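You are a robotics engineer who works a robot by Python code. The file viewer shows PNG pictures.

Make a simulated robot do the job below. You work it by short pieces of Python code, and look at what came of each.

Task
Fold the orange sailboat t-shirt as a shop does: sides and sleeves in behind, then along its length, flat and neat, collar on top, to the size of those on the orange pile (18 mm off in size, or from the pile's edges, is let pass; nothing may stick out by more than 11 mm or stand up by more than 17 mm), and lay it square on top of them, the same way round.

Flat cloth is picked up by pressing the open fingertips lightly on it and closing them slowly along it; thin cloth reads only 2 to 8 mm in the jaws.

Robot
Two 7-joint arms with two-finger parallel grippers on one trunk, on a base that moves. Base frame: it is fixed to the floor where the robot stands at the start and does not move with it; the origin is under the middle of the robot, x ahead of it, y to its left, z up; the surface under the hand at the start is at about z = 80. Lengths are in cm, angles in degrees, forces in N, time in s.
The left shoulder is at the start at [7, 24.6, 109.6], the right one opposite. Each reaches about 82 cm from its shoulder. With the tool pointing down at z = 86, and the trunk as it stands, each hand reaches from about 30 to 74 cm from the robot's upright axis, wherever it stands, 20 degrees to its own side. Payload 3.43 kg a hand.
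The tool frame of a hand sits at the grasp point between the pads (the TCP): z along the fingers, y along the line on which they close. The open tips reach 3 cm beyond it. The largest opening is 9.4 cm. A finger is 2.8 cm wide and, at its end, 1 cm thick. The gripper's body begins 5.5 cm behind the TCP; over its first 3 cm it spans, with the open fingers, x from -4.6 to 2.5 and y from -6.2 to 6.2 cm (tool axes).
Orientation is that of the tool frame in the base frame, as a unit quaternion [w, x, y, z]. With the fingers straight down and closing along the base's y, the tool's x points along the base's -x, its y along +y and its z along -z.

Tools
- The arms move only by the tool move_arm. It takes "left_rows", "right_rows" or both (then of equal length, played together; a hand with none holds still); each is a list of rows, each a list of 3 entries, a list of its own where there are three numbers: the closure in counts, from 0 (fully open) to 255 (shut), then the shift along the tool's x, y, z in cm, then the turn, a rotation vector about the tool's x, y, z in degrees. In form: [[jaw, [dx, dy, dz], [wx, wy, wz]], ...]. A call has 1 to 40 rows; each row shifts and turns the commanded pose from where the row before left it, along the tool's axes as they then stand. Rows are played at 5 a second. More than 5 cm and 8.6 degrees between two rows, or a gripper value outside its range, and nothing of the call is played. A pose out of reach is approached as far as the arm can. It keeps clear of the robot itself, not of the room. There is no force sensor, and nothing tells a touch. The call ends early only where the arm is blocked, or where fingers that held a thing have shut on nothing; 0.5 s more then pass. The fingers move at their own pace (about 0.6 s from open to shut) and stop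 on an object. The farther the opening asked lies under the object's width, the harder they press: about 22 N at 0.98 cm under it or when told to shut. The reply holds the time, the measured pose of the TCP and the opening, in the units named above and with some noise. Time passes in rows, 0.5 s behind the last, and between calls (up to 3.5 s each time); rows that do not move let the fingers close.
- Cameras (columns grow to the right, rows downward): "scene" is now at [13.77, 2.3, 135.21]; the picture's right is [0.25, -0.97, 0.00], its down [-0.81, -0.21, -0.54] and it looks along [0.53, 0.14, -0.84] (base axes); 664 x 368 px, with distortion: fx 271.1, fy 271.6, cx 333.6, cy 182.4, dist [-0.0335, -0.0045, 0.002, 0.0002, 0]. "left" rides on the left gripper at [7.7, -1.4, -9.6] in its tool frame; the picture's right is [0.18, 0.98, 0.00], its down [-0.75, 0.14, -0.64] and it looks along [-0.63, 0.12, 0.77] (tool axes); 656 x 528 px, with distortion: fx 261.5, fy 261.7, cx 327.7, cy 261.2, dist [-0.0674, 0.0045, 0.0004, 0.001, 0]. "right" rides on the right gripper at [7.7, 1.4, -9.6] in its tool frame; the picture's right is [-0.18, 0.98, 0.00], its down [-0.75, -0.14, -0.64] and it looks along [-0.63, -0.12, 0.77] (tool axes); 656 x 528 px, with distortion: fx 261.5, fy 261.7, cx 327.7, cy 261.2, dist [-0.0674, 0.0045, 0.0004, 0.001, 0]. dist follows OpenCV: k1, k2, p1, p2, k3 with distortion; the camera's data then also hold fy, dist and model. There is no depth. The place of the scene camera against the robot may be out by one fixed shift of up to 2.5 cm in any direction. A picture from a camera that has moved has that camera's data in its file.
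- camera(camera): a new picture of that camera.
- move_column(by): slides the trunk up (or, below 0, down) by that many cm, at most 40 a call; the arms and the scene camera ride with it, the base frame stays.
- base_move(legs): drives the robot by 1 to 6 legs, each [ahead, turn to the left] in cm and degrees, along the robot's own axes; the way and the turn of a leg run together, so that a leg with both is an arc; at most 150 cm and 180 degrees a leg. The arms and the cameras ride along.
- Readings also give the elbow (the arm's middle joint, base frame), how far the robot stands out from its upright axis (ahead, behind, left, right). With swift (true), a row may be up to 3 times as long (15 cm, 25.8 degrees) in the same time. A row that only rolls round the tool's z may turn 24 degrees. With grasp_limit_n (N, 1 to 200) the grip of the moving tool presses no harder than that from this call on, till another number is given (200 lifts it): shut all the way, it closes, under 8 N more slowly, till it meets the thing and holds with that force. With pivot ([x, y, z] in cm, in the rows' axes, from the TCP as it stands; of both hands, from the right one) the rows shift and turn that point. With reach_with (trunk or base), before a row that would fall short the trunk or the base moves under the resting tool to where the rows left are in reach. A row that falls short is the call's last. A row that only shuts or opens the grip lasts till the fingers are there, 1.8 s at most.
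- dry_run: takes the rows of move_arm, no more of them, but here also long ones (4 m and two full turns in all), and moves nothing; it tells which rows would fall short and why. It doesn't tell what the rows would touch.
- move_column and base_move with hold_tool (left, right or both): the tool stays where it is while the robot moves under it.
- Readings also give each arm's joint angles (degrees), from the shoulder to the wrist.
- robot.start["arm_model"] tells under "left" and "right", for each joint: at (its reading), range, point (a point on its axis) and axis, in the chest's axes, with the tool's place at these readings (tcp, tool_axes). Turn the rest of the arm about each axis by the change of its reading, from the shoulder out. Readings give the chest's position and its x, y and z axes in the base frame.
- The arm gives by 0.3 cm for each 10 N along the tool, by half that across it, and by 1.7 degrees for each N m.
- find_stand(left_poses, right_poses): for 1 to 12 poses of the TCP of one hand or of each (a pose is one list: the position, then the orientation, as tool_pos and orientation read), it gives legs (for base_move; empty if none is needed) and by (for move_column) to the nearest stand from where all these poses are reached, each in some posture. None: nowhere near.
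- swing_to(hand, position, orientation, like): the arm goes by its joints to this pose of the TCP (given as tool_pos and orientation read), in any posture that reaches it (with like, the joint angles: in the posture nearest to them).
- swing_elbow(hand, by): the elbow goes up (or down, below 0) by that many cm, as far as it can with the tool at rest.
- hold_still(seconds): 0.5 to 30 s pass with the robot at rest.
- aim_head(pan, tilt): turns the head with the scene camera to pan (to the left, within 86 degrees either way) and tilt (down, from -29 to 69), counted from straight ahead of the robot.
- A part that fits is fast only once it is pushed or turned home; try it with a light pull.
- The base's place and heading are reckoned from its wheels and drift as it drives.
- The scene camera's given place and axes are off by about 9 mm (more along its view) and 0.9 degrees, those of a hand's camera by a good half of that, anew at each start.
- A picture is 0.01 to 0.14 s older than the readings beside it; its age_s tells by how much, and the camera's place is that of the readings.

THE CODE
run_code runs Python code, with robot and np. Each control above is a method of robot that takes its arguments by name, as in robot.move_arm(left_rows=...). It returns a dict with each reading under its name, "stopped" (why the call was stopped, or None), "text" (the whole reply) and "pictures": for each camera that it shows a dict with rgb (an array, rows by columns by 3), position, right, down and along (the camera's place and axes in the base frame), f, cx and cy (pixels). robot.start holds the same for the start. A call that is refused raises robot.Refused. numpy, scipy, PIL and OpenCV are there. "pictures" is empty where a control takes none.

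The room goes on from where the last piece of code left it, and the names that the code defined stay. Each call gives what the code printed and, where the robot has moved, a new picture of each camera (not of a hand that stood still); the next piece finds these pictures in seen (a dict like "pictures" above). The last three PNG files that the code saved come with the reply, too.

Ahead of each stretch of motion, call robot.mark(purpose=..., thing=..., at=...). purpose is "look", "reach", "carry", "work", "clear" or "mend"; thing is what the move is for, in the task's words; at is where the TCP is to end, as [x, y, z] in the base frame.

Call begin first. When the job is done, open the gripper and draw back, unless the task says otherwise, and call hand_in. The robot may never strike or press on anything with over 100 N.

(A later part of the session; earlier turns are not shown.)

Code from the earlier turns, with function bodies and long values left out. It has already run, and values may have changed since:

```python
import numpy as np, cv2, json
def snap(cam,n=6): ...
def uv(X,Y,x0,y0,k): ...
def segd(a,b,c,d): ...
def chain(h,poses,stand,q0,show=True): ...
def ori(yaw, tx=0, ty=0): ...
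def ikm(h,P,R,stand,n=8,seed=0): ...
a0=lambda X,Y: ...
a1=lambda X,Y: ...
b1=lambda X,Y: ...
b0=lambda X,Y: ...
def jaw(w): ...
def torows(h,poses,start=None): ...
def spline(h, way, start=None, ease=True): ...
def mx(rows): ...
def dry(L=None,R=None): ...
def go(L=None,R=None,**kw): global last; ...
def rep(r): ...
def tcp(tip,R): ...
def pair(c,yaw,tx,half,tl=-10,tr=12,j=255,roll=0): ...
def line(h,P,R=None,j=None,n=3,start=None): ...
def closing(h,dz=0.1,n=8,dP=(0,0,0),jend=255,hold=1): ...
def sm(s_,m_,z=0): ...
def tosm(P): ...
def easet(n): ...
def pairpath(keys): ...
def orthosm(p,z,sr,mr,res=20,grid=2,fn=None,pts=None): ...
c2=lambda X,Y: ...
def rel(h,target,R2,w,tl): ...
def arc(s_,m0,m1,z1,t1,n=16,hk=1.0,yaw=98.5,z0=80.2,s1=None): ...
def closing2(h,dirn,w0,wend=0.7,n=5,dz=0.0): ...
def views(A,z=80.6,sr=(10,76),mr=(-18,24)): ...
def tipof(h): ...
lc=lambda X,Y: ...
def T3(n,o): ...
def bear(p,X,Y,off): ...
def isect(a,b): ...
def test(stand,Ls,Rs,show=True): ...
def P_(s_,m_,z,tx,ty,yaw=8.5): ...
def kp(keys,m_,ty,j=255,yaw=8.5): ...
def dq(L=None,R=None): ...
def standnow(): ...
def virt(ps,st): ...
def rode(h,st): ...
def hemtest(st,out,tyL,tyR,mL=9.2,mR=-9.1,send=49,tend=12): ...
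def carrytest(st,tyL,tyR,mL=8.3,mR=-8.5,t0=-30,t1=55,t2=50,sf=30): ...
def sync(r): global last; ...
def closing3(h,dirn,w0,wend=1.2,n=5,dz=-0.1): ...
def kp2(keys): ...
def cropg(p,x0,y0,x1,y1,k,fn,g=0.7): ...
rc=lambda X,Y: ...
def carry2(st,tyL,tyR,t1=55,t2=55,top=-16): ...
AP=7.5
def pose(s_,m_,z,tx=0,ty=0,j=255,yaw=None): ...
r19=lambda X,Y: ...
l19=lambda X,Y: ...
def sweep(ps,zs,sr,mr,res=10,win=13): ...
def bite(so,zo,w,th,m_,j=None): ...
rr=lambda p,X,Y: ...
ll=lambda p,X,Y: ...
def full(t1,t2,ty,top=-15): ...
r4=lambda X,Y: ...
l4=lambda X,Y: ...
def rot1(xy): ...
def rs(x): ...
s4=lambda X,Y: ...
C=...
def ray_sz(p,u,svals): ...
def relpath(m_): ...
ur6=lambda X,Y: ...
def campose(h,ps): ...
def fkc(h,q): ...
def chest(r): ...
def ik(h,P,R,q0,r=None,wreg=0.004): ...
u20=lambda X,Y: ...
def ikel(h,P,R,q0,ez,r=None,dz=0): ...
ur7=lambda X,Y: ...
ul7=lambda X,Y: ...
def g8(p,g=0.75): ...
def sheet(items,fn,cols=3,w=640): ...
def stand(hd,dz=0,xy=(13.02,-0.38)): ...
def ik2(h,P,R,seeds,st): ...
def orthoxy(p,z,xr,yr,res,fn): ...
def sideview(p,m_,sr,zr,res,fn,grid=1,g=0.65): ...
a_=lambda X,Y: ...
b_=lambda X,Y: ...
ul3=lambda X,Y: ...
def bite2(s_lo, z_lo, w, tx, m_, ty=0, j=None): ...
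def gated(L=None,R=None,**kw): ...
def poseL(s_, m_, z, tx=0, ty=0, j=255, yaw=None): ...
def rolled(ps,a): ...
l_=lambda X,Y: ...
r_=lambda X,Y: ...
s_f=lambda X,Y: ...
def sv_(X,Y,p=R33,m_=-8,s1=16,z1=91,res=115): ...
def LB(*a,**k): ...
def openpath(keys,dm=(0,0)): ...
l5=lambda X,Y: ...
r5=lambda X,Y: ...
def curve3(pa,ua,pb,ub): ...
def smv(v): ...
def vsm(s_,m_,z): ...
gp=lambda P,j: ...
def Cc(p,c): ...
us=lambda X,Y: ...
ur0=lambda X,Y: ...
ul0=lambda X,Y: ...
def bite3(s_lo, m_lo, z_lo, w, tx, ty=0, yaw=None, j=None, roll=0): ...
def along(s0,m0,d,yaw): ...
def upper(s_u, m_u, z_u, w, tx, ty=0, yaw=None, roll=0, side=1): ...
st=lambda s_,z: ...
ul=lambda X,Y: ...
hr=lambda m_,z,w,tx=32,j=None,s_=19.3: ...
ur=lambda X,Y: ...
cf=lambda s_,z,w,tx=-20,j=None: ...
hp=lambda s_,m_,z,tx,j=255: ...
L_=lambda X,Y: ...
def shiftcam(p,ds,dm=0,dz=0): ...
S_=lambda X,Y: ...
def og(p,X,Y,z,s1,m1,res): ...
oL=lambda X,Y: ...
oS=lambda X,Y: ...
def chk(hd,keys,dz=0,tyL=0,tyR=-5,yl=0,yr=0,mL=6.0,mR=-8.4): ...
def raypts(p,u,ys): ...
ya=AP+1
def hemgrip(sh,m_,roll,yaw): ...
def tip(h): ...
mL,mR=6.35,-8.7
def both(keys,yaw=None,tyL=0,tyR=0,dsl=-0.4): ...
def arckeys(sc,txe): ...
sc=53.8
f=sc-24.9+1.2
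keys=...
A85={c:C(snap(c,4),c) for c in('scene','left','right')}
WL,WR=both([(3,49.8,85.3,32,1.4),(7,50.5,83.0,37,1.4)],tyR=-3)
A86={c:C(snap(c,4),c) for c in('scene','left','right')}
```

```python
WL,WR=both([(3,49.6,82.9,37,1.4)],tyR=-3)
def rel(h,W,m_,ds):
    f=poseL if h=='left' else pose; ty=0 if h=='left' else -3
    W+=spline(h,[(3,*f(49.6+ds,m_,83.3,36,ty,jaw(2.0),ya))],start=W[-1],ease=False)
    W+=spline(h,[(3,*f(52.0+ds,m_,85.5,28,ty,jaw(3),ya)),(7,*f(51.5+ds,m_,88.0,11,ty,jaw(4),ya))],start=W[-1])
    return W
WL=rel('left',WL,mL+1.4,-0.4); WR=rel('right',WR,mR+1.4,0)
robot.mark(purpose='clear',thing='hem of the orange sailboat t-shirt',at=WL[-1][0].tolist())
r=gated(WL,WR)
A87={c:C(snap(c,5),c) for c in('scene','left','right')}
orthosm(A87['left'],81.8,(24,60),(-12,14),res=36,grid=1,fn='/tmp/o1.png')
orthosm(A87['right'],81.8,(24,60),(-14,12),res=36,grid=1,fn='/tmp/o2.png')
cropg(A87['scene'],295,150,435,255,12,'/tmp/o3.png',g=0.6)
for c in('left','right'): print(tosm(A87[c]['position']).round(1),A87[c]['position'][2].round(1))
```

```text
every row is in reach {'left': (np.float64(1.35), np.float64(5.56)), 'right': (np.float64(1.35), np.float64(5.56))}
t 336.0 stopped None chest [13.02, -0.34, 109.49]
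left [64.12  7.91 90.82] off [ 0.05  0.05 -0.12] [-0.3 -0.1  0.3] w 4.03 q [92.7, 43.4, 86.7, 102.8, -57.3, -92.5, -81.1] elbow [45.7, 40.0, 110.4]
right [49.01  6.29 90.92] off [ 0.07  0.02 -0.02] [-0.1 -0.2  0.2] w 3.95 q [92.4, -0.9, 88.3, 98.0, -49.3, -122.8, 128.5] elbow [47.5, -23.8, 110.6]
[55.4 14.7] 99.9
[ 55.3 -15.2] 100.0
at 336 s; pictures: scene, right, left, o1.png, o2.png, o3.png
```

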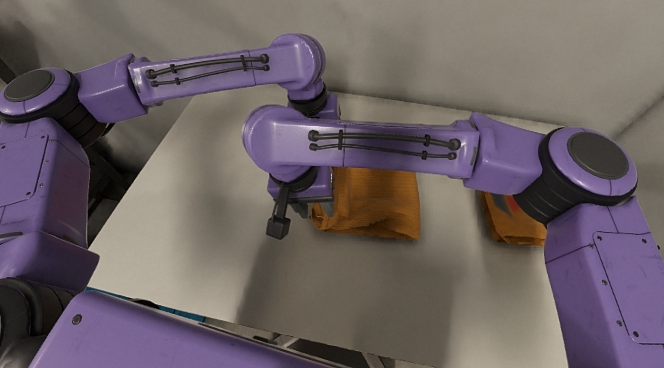

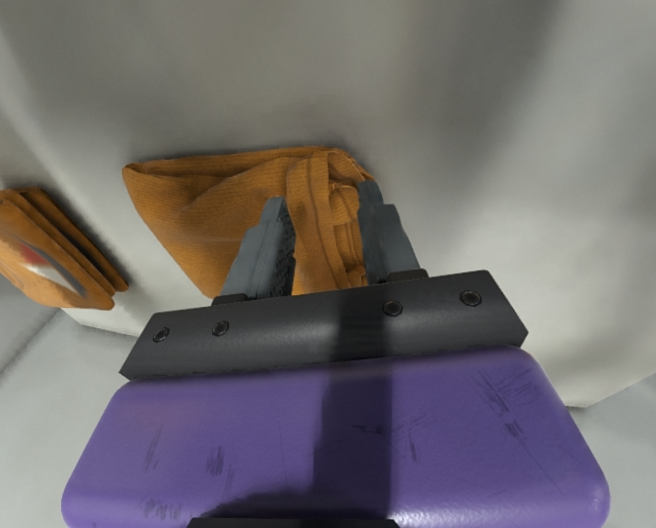

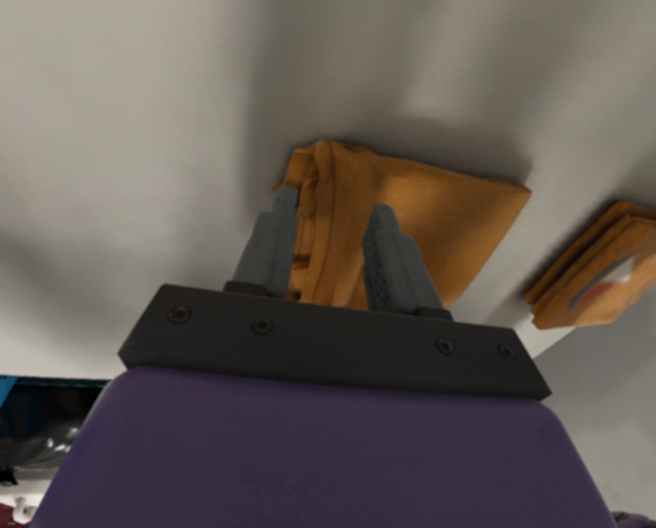

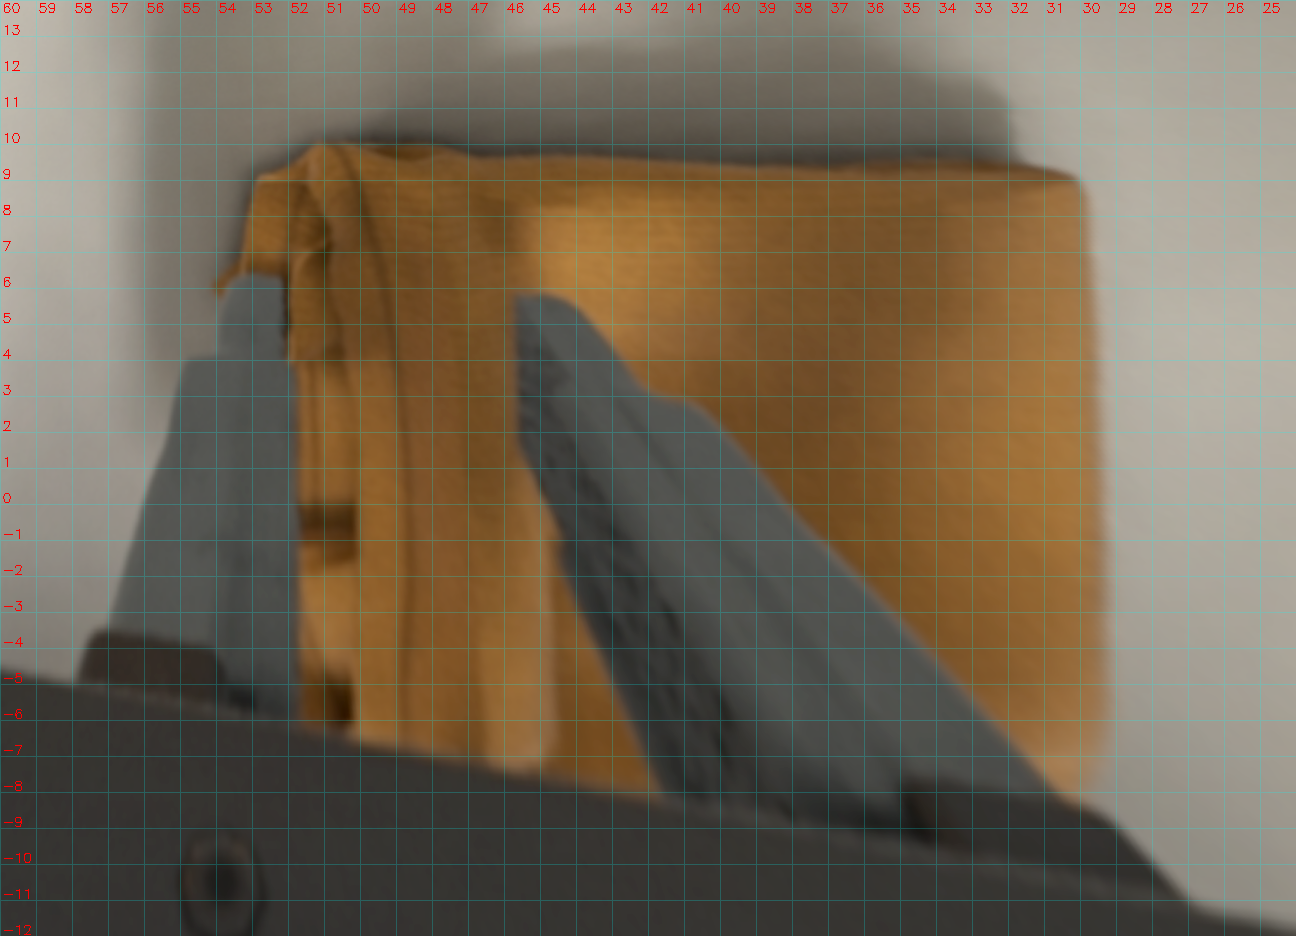

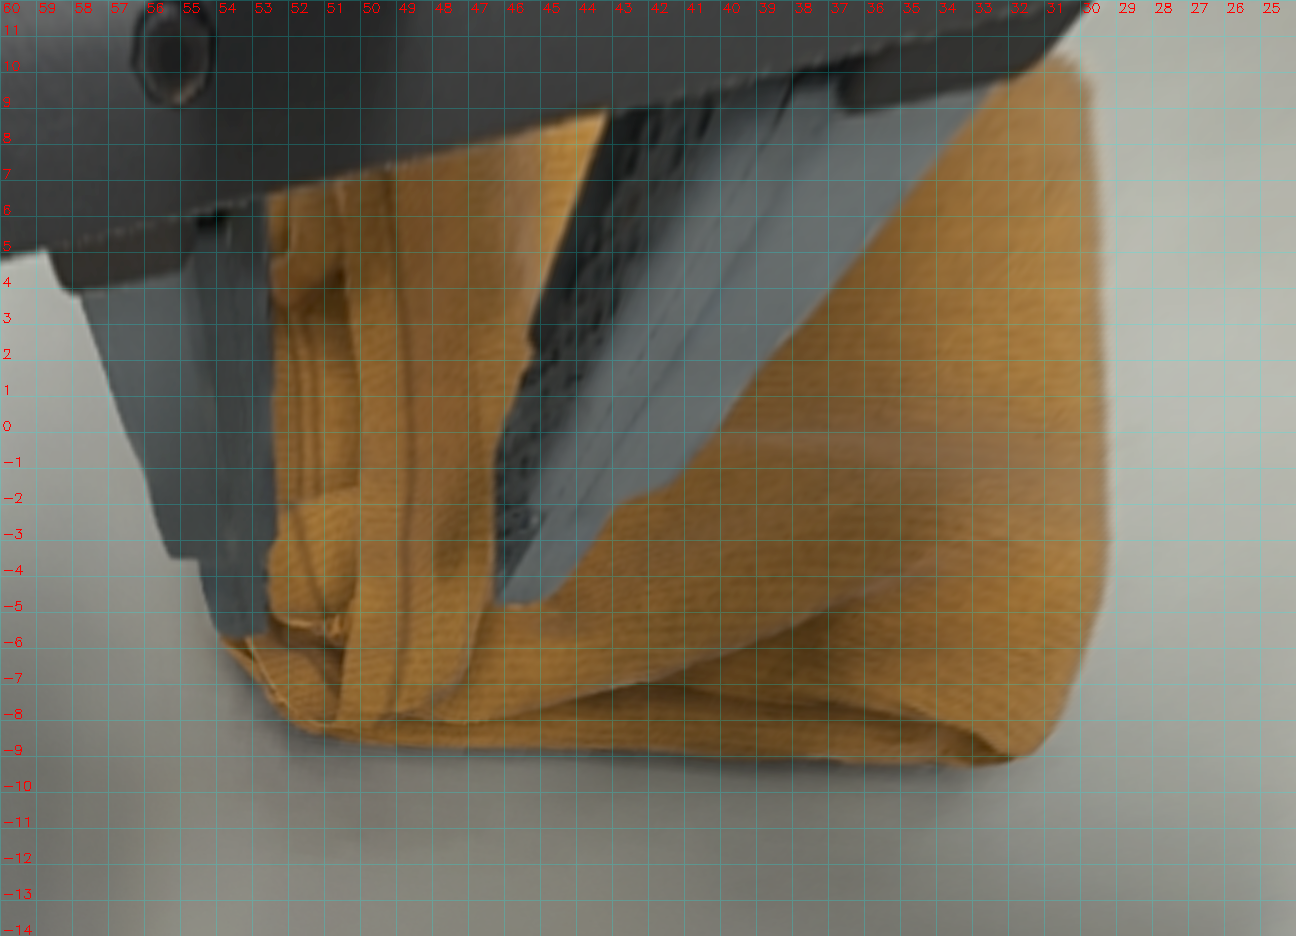

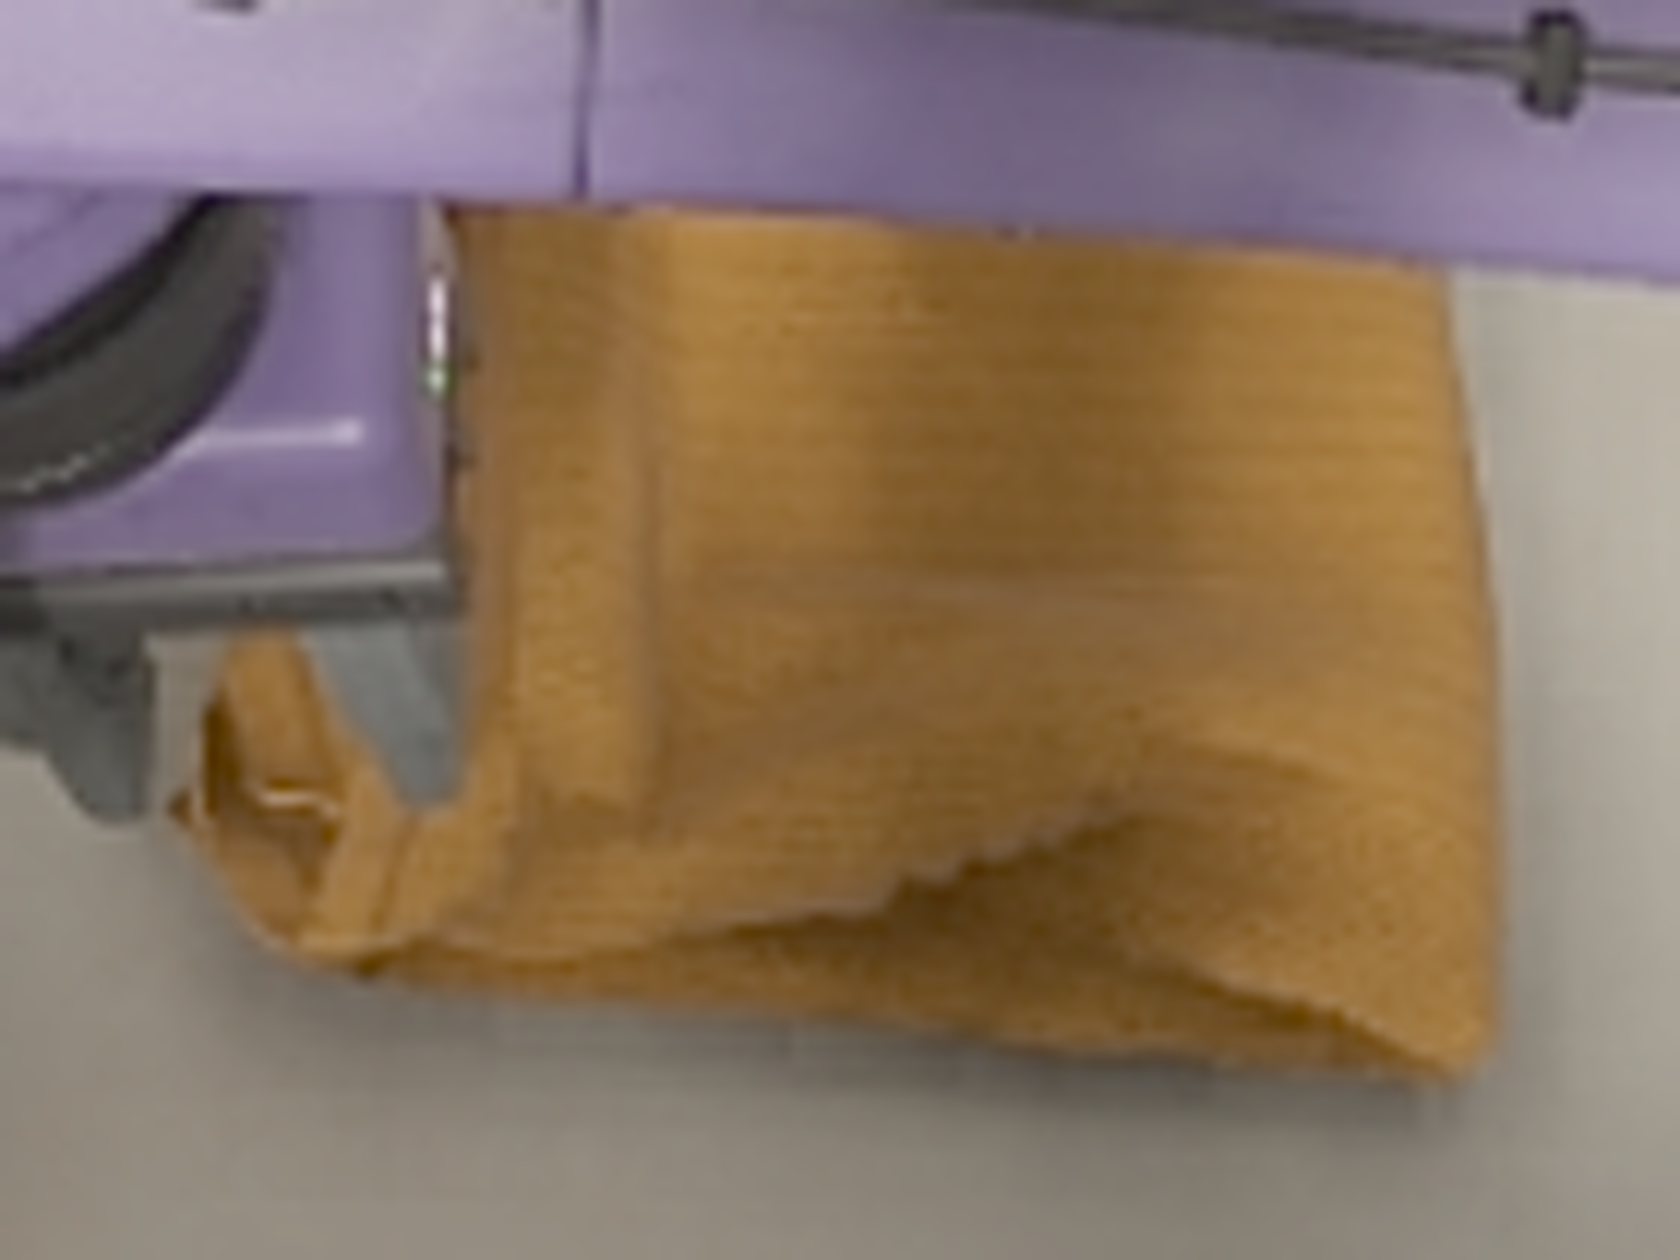

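```python
Lc,Rc=A87['left'],A87['right']; Sc=shiftcam(A87['scene'],-0.95)
oL=lambda X,Y: og(Lc,X,Y,81.8,60,14,36); oR=lambda X,Y: og(Rc,X,Y,81.8,60,12,36); oS=lambda X,Y:(Sc,uv(X,Y,295,150,12))
T3('near flap inner corner',[oL(357,565),oR(360,487)])
T3('far flap inner corner',[oL(357,503),oR(350,285)])
T3('front hem near corner',[oR(338,728),oS(305,950)])
T3('ridge near mid',[oR(850,585),oS(1100,815)])
T3('ridge near 2',[oR(645,682),oS(885,905)])
T3('hump end',[oR(470,680),oS(520,850)])
T3('near fold corner',[oR(1015,758),oS(1445,1075)])
T3('far fold corner',[oL(1078,180),oR(1065,55)])
T3('flap near edge',[oR(340,632),oS(330,808)])
orthosm(Sc,81.8,(24,60),(-14,12),res=36,grid=1,fn='/tmp/o1.png')
cropg(Rc,270,130,420,300,9,'/tmp/o2.png',g=0.6); cropg(Lc,250,125,400,310,8,'/tmp/o3.png',g=0.6)
```

```text
near flap inner corner [50.07 -1.61] z 81.9 err 0.5
far flap inner corner [50.8  1.8] z 83.98 err 1.0
front hem near corner [50.84 -8.71] z 82.53 err 3.1
ridge near mid [37.27 -5.13] z 82.53 err 4.1
ridge near 2 [40.67 -6.14] z 79.81 err 1.0
hump end [47.32 -7.12] z 82.71 err 2.3
near fold corner [31.24 -9.16] z 81.24 err 3.1
far fold corner [31.49  9.31] z 82.71 err 1.1
flap near edge [50.69 -6.  ] z 82.32 err 2.0
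at 336 s; pictures: o1.png, o2.png, o3.png
```

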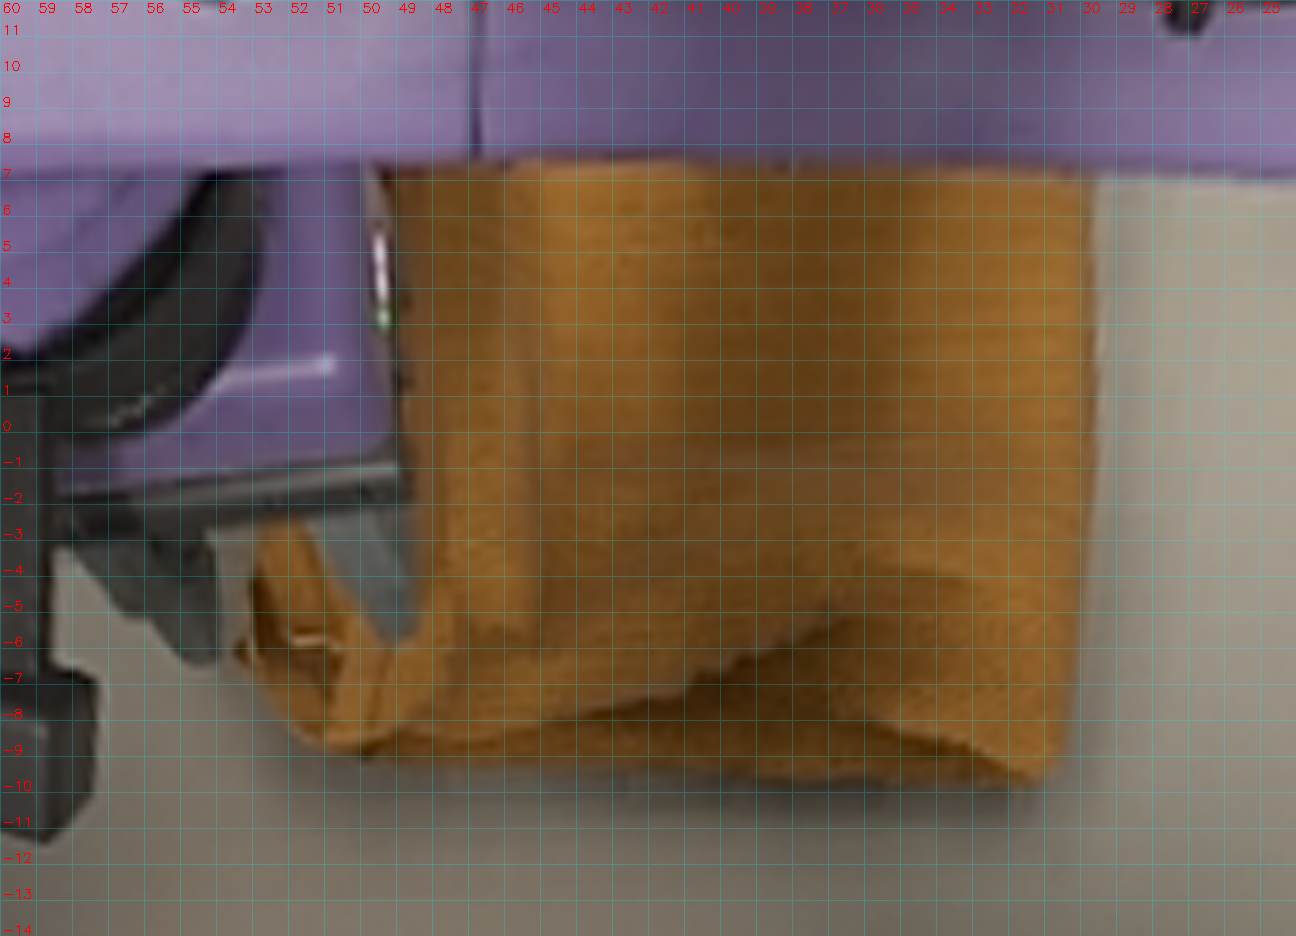

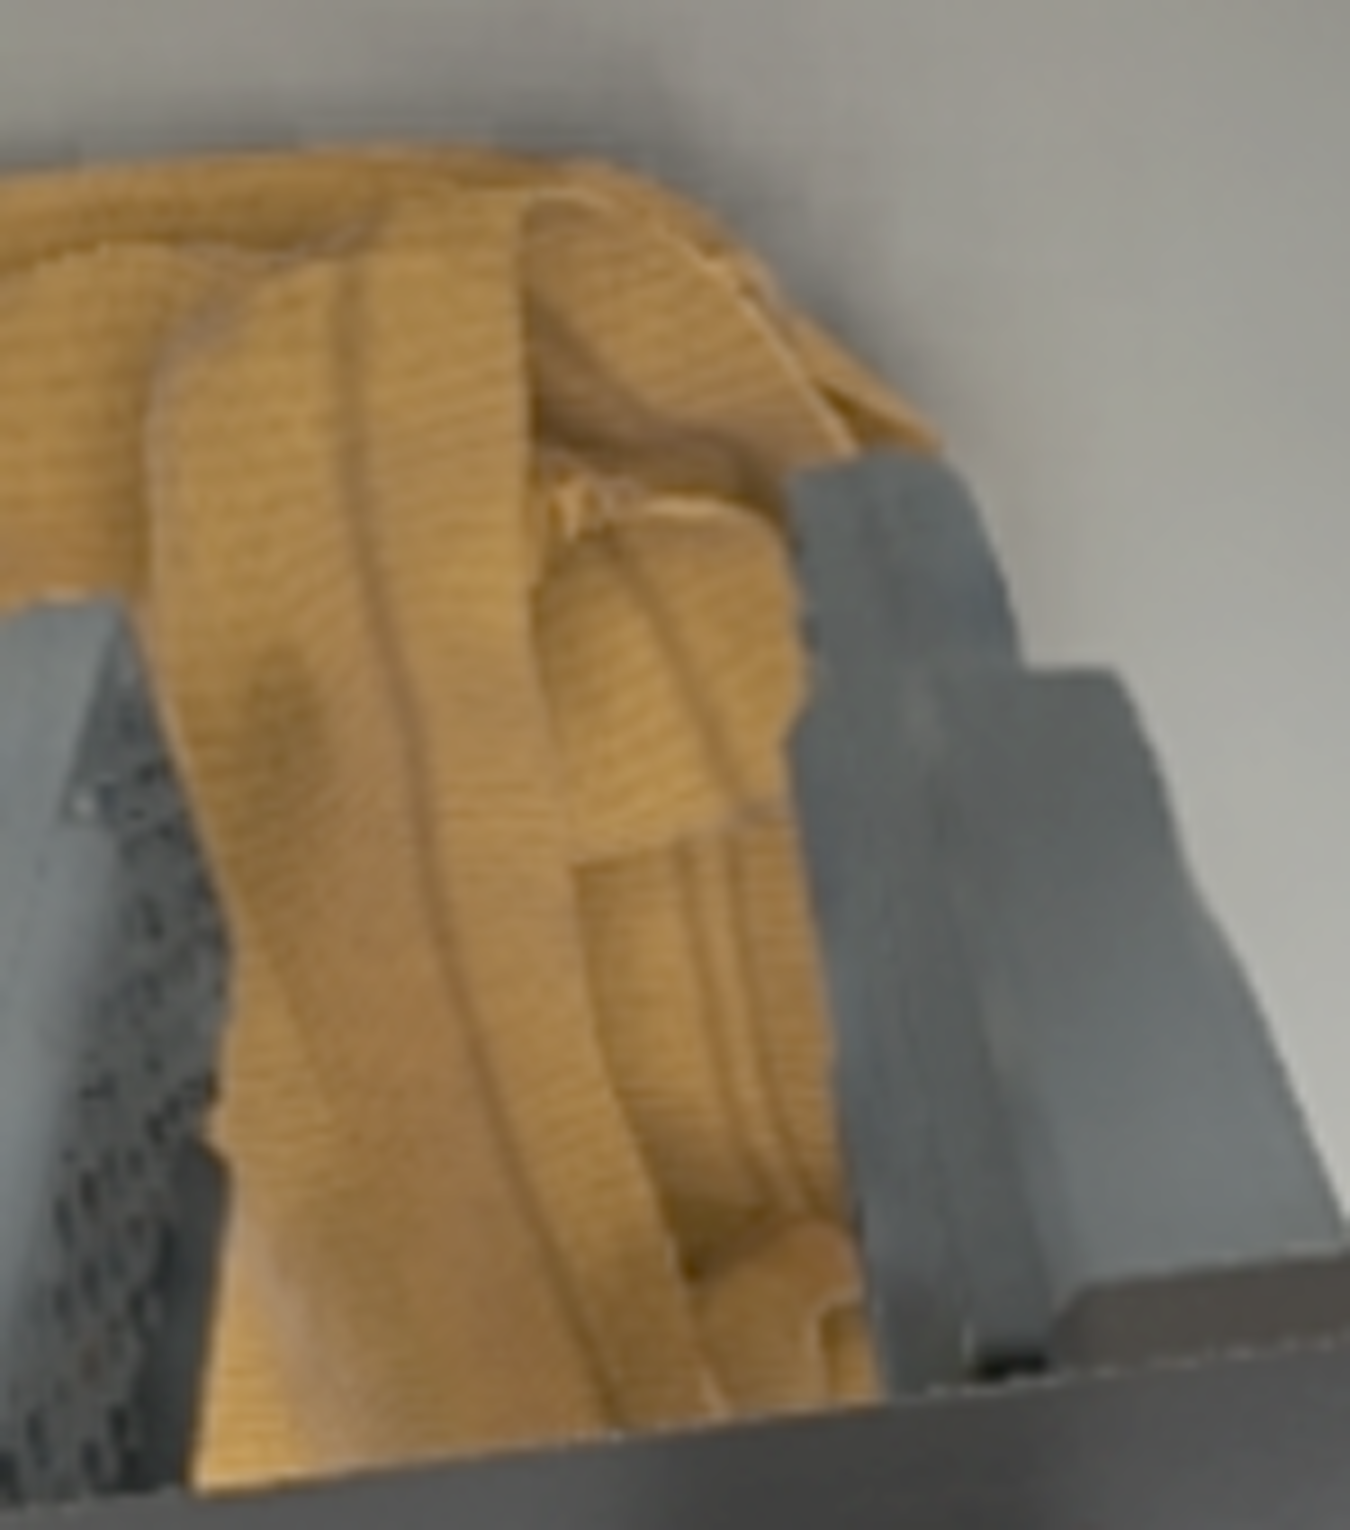

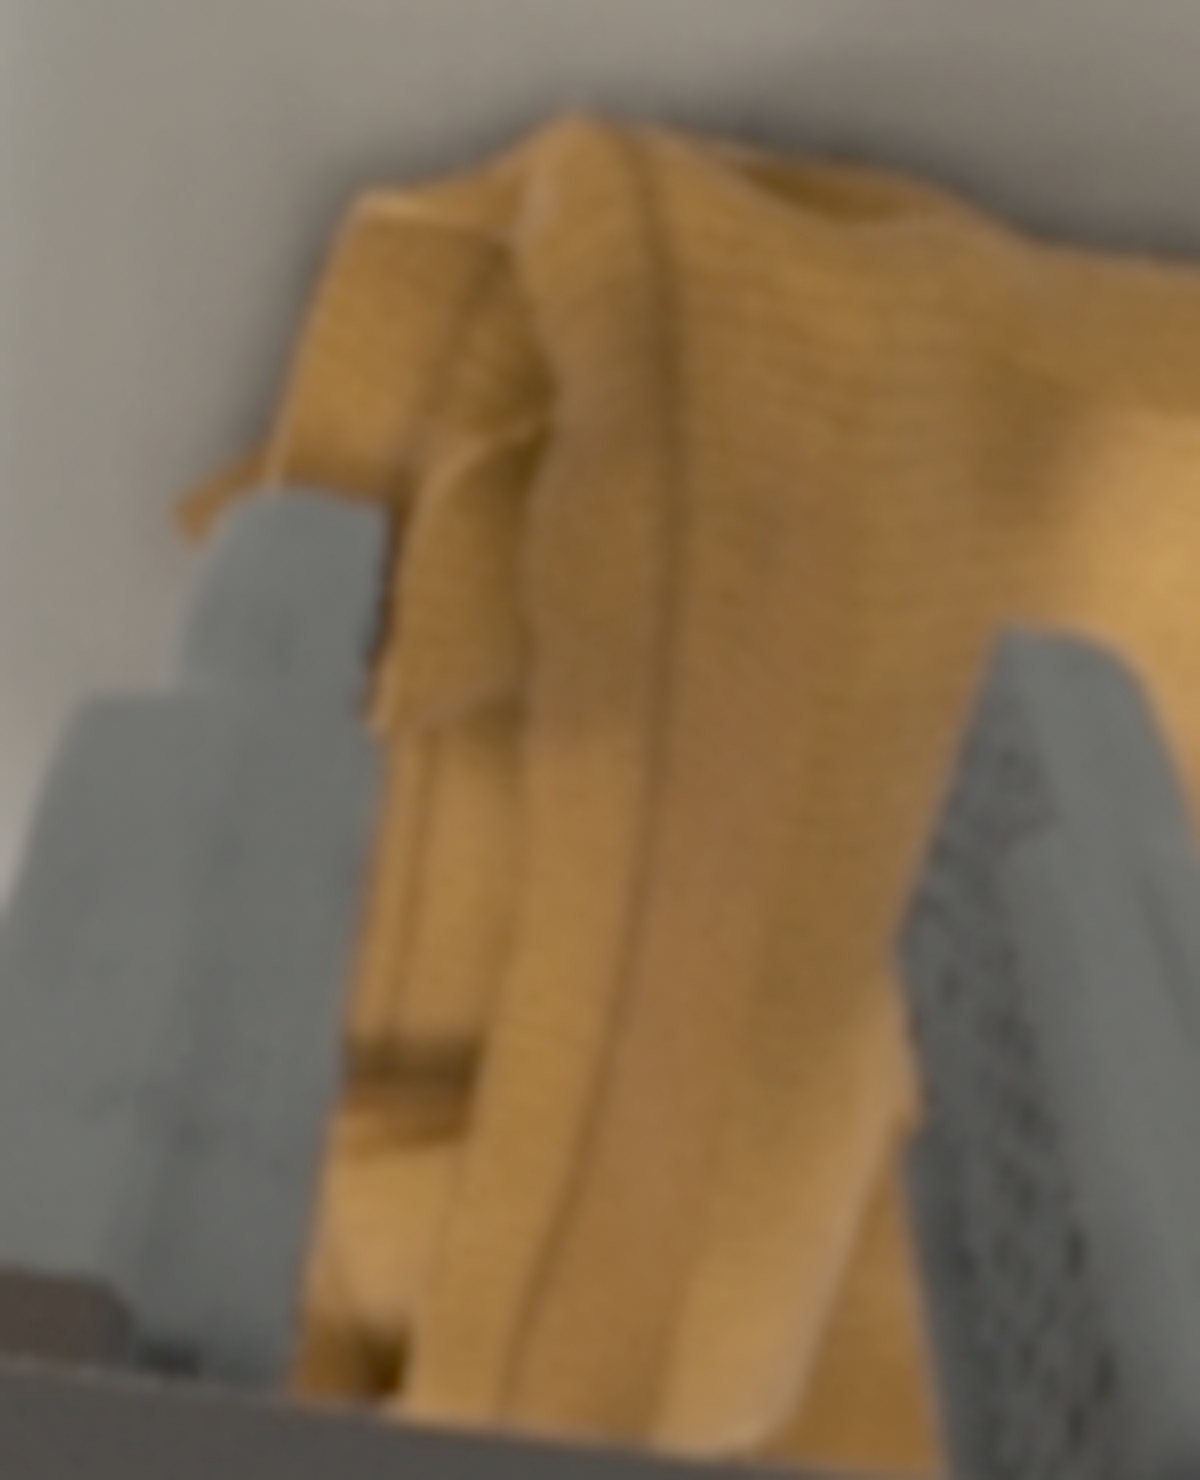

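```python
def endgrip(s_out,m_,roll,yaw):
    K=[(0.0,4.7,9.5),(0.6,3.7,11),(1.3,2.6,15),(2.0,1.5,22),(2.5,0.5,26)]
    P=[bite3(s_out-d,m_,79.93+1.1*np.sin(np.radians(t)),w,t,0,yaw,(None if w>0.6 else 255),roll) for d,w,t in K]
    pre=bite3(s_out+0.1,m_,83.6,4.7,9.5,0,yaw,None,roll)
    return pre,P
pl,PL=endgrip(53.9,8.15,180,AP); pr_,PR=endgrip(54.1,-7.15,0,AP)
WL=spline('left',[(3,*pl),(7,*PL[0])])+PL[1:]+[PL[-1]]*2
WR=spline('right',[(3,*pr_),(7,*PR[0])])+PR[1:]+[PR[-1]]*2
robot.mark(purpose='reach',thing='collar end of the folded orange sailboat t-shirt',at=WL[-1][0].tolist())
r=gated(WL,WR)
A88={c:C(snap(c,3),c) for c in('scene','left','right')}
cropg(A88['left'],180,100,480,310,4,'/tmp/o1.png',g=0.6); cropg(A88['right'],180,100,480,310,4,'/tmp/o2.png',g=0.6)
```

```text
every row is in reach {'left': (np.float64(1.62), np.float64(7.0)), 'right': (np.float64(1.6), np.float64(7.0))}
t 339.0 stopped None chest [12.9, -0.35, 109.64]
left [64.36  8.77 83.36] off [-0.01  0.05  0.14] [-0.2  0.1  0.2] w 0.36 q [77.0, 51.2, 90.7, 103.7, -68.0, -69.9, -100.6] elbow [42.7, 43.2, 105.1]
right [49.19  7.01 83.37] off [0.02 0.08 0.15] [-0.  -0.5 -0.1] w 0.76 q [88.7, -14.0, 76.0, 81.8, -46.3, -127.9, 130.7] elbow [46.4, -17.3, 108.3]
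at 339 s; pictures: scene, right, left, o1.png, o2.png
```

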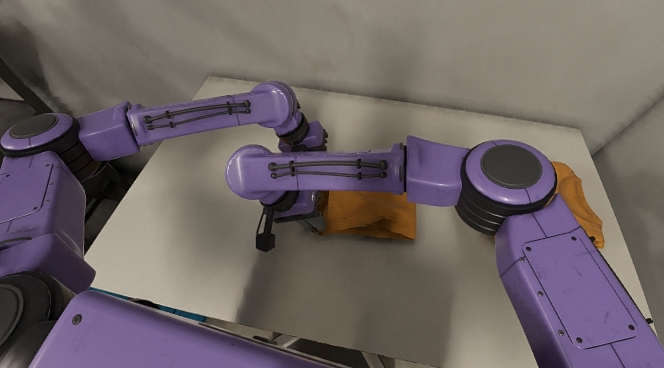

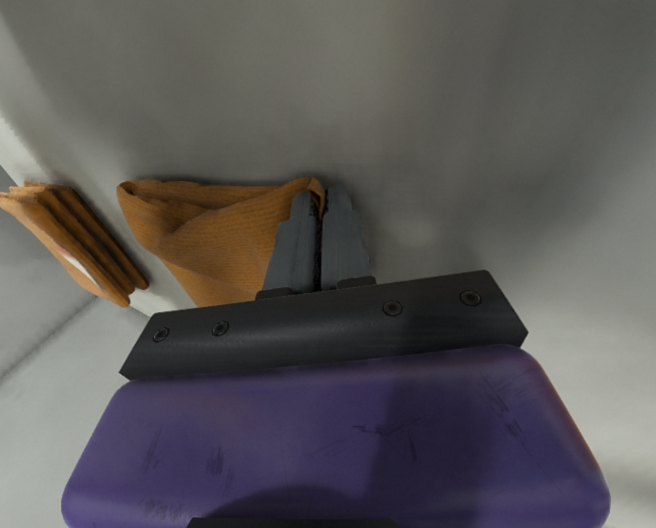

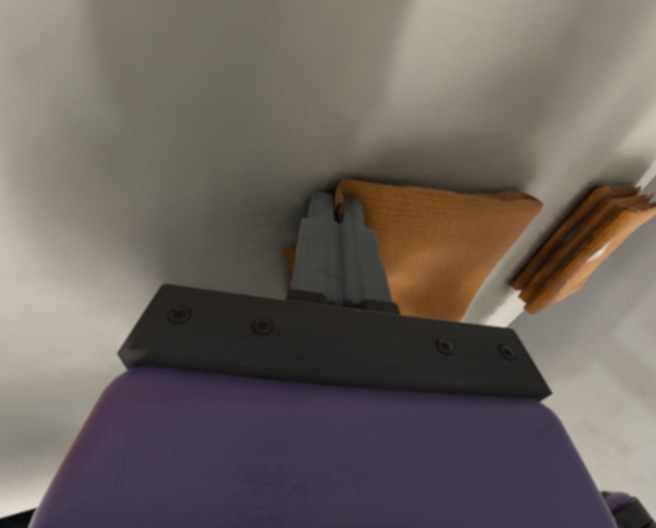

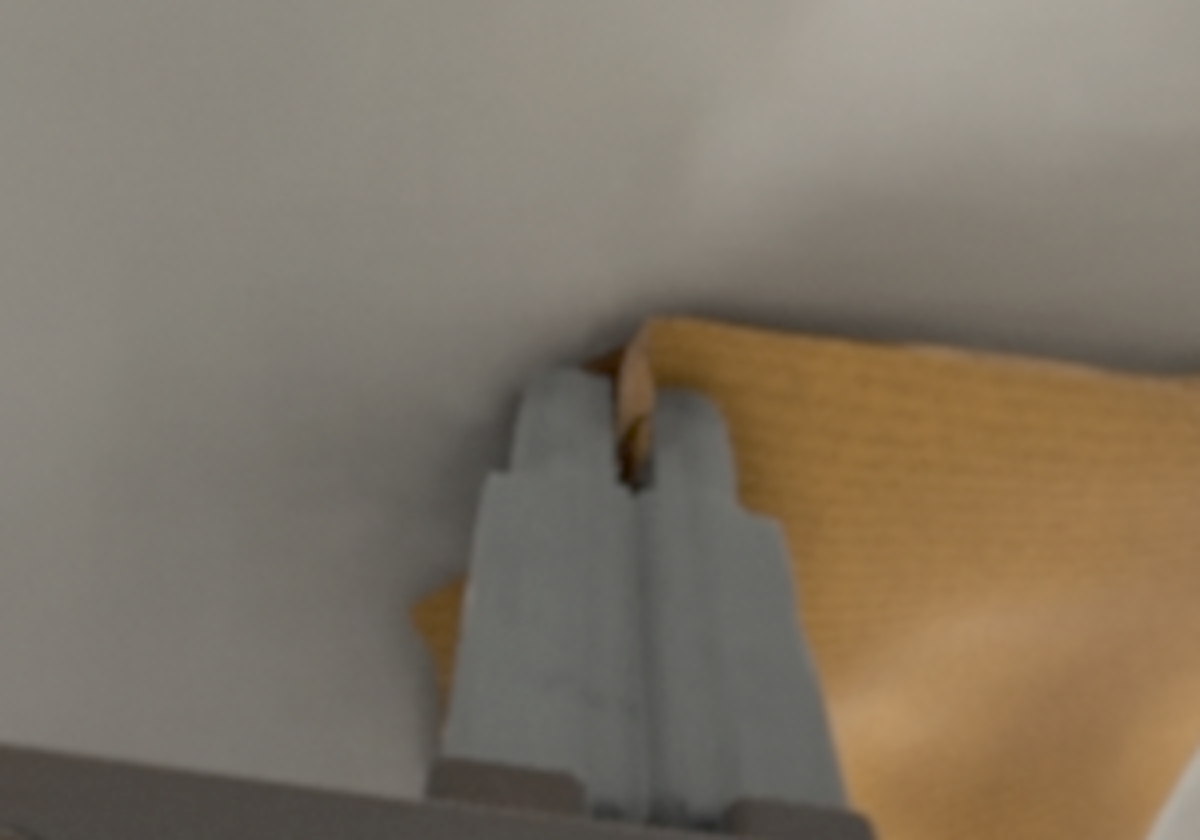

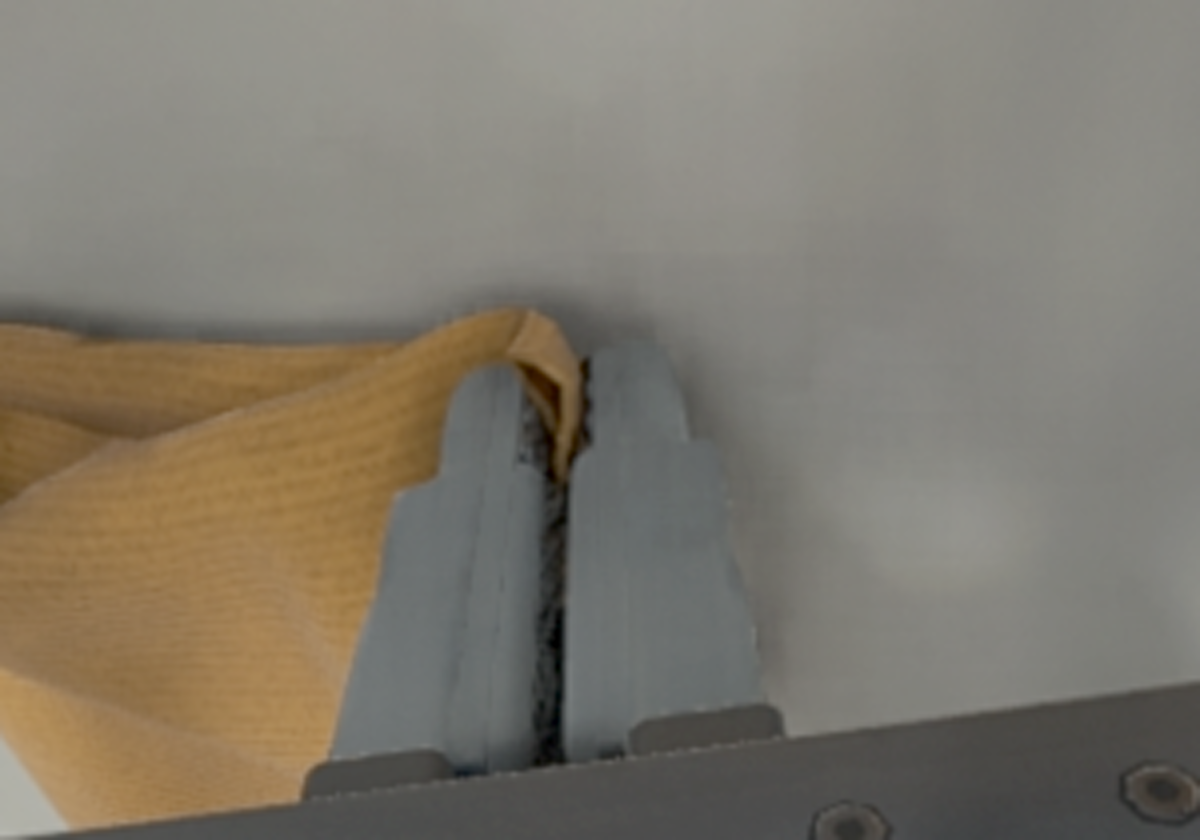

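```python
print(tip('left'),tip('right'))
sl,ml,_=tip('left'); sr,mr,_=tip('right')
WL=spline('left',[(5,*poseL(sl-0.6,ml,84.8,25,0,255,AP))]); WR=spline('right',[(5,*pose(sr-0.6,mr,84.8,25,0,255,AP))])
robot.mark(purpose='carry',thing='folded orange sailboat t-shirt',at=WL[-1][0].tolist())
r=gated(WL,WR)
A89={c:C(snap(c,3),c) for c in('scene','left','right')}
cropg(A89['left'],180,100,480,310,5,'/tmp/o1.png',g=0.6); cropg(A89['right'],180,100,480,310,5,'/tmp/o2.png',g=0.6)
cropg(A89['scene'],285,150,435,255,11,'/tmp/o3.png',g=0.6)
```

```text
(np.float64(51.18), np.float64(8.15), np.float64(80.52)) (np.float64(51.38), np.float64(-7.15), np.float64(80.52))
every row is in reach {'left': (np.float64(1.3), np.float64(0.3)), 'right': (np.float64(1.3), np.float64(0.3))}
t 340.5 stopped None chest [13.01, -0.36, 109.57]
left [64.52  8.1  87.41] off [ 0.07  0.01 -0.11] [-0.3  0.   0.1] w 0.34 q [82.0, 50.5, 91.6, 104.9, -63.6, -75.5, -96.1] elbow [43.3, 42.9, 106.8]
right [49.38  6.27 87.44] off [ 0.12 -0.02 -0.08] [ 0.1  0.  -0.1] w 0.62 q [94.1, -11.1, 79.1, 85.8, -40.2, -130.1, 132.0] elbow [46.7, -18.8, 111.0]
at 341 s; pictures: scene, right, left, o1.png, o2.png, o3.png
```

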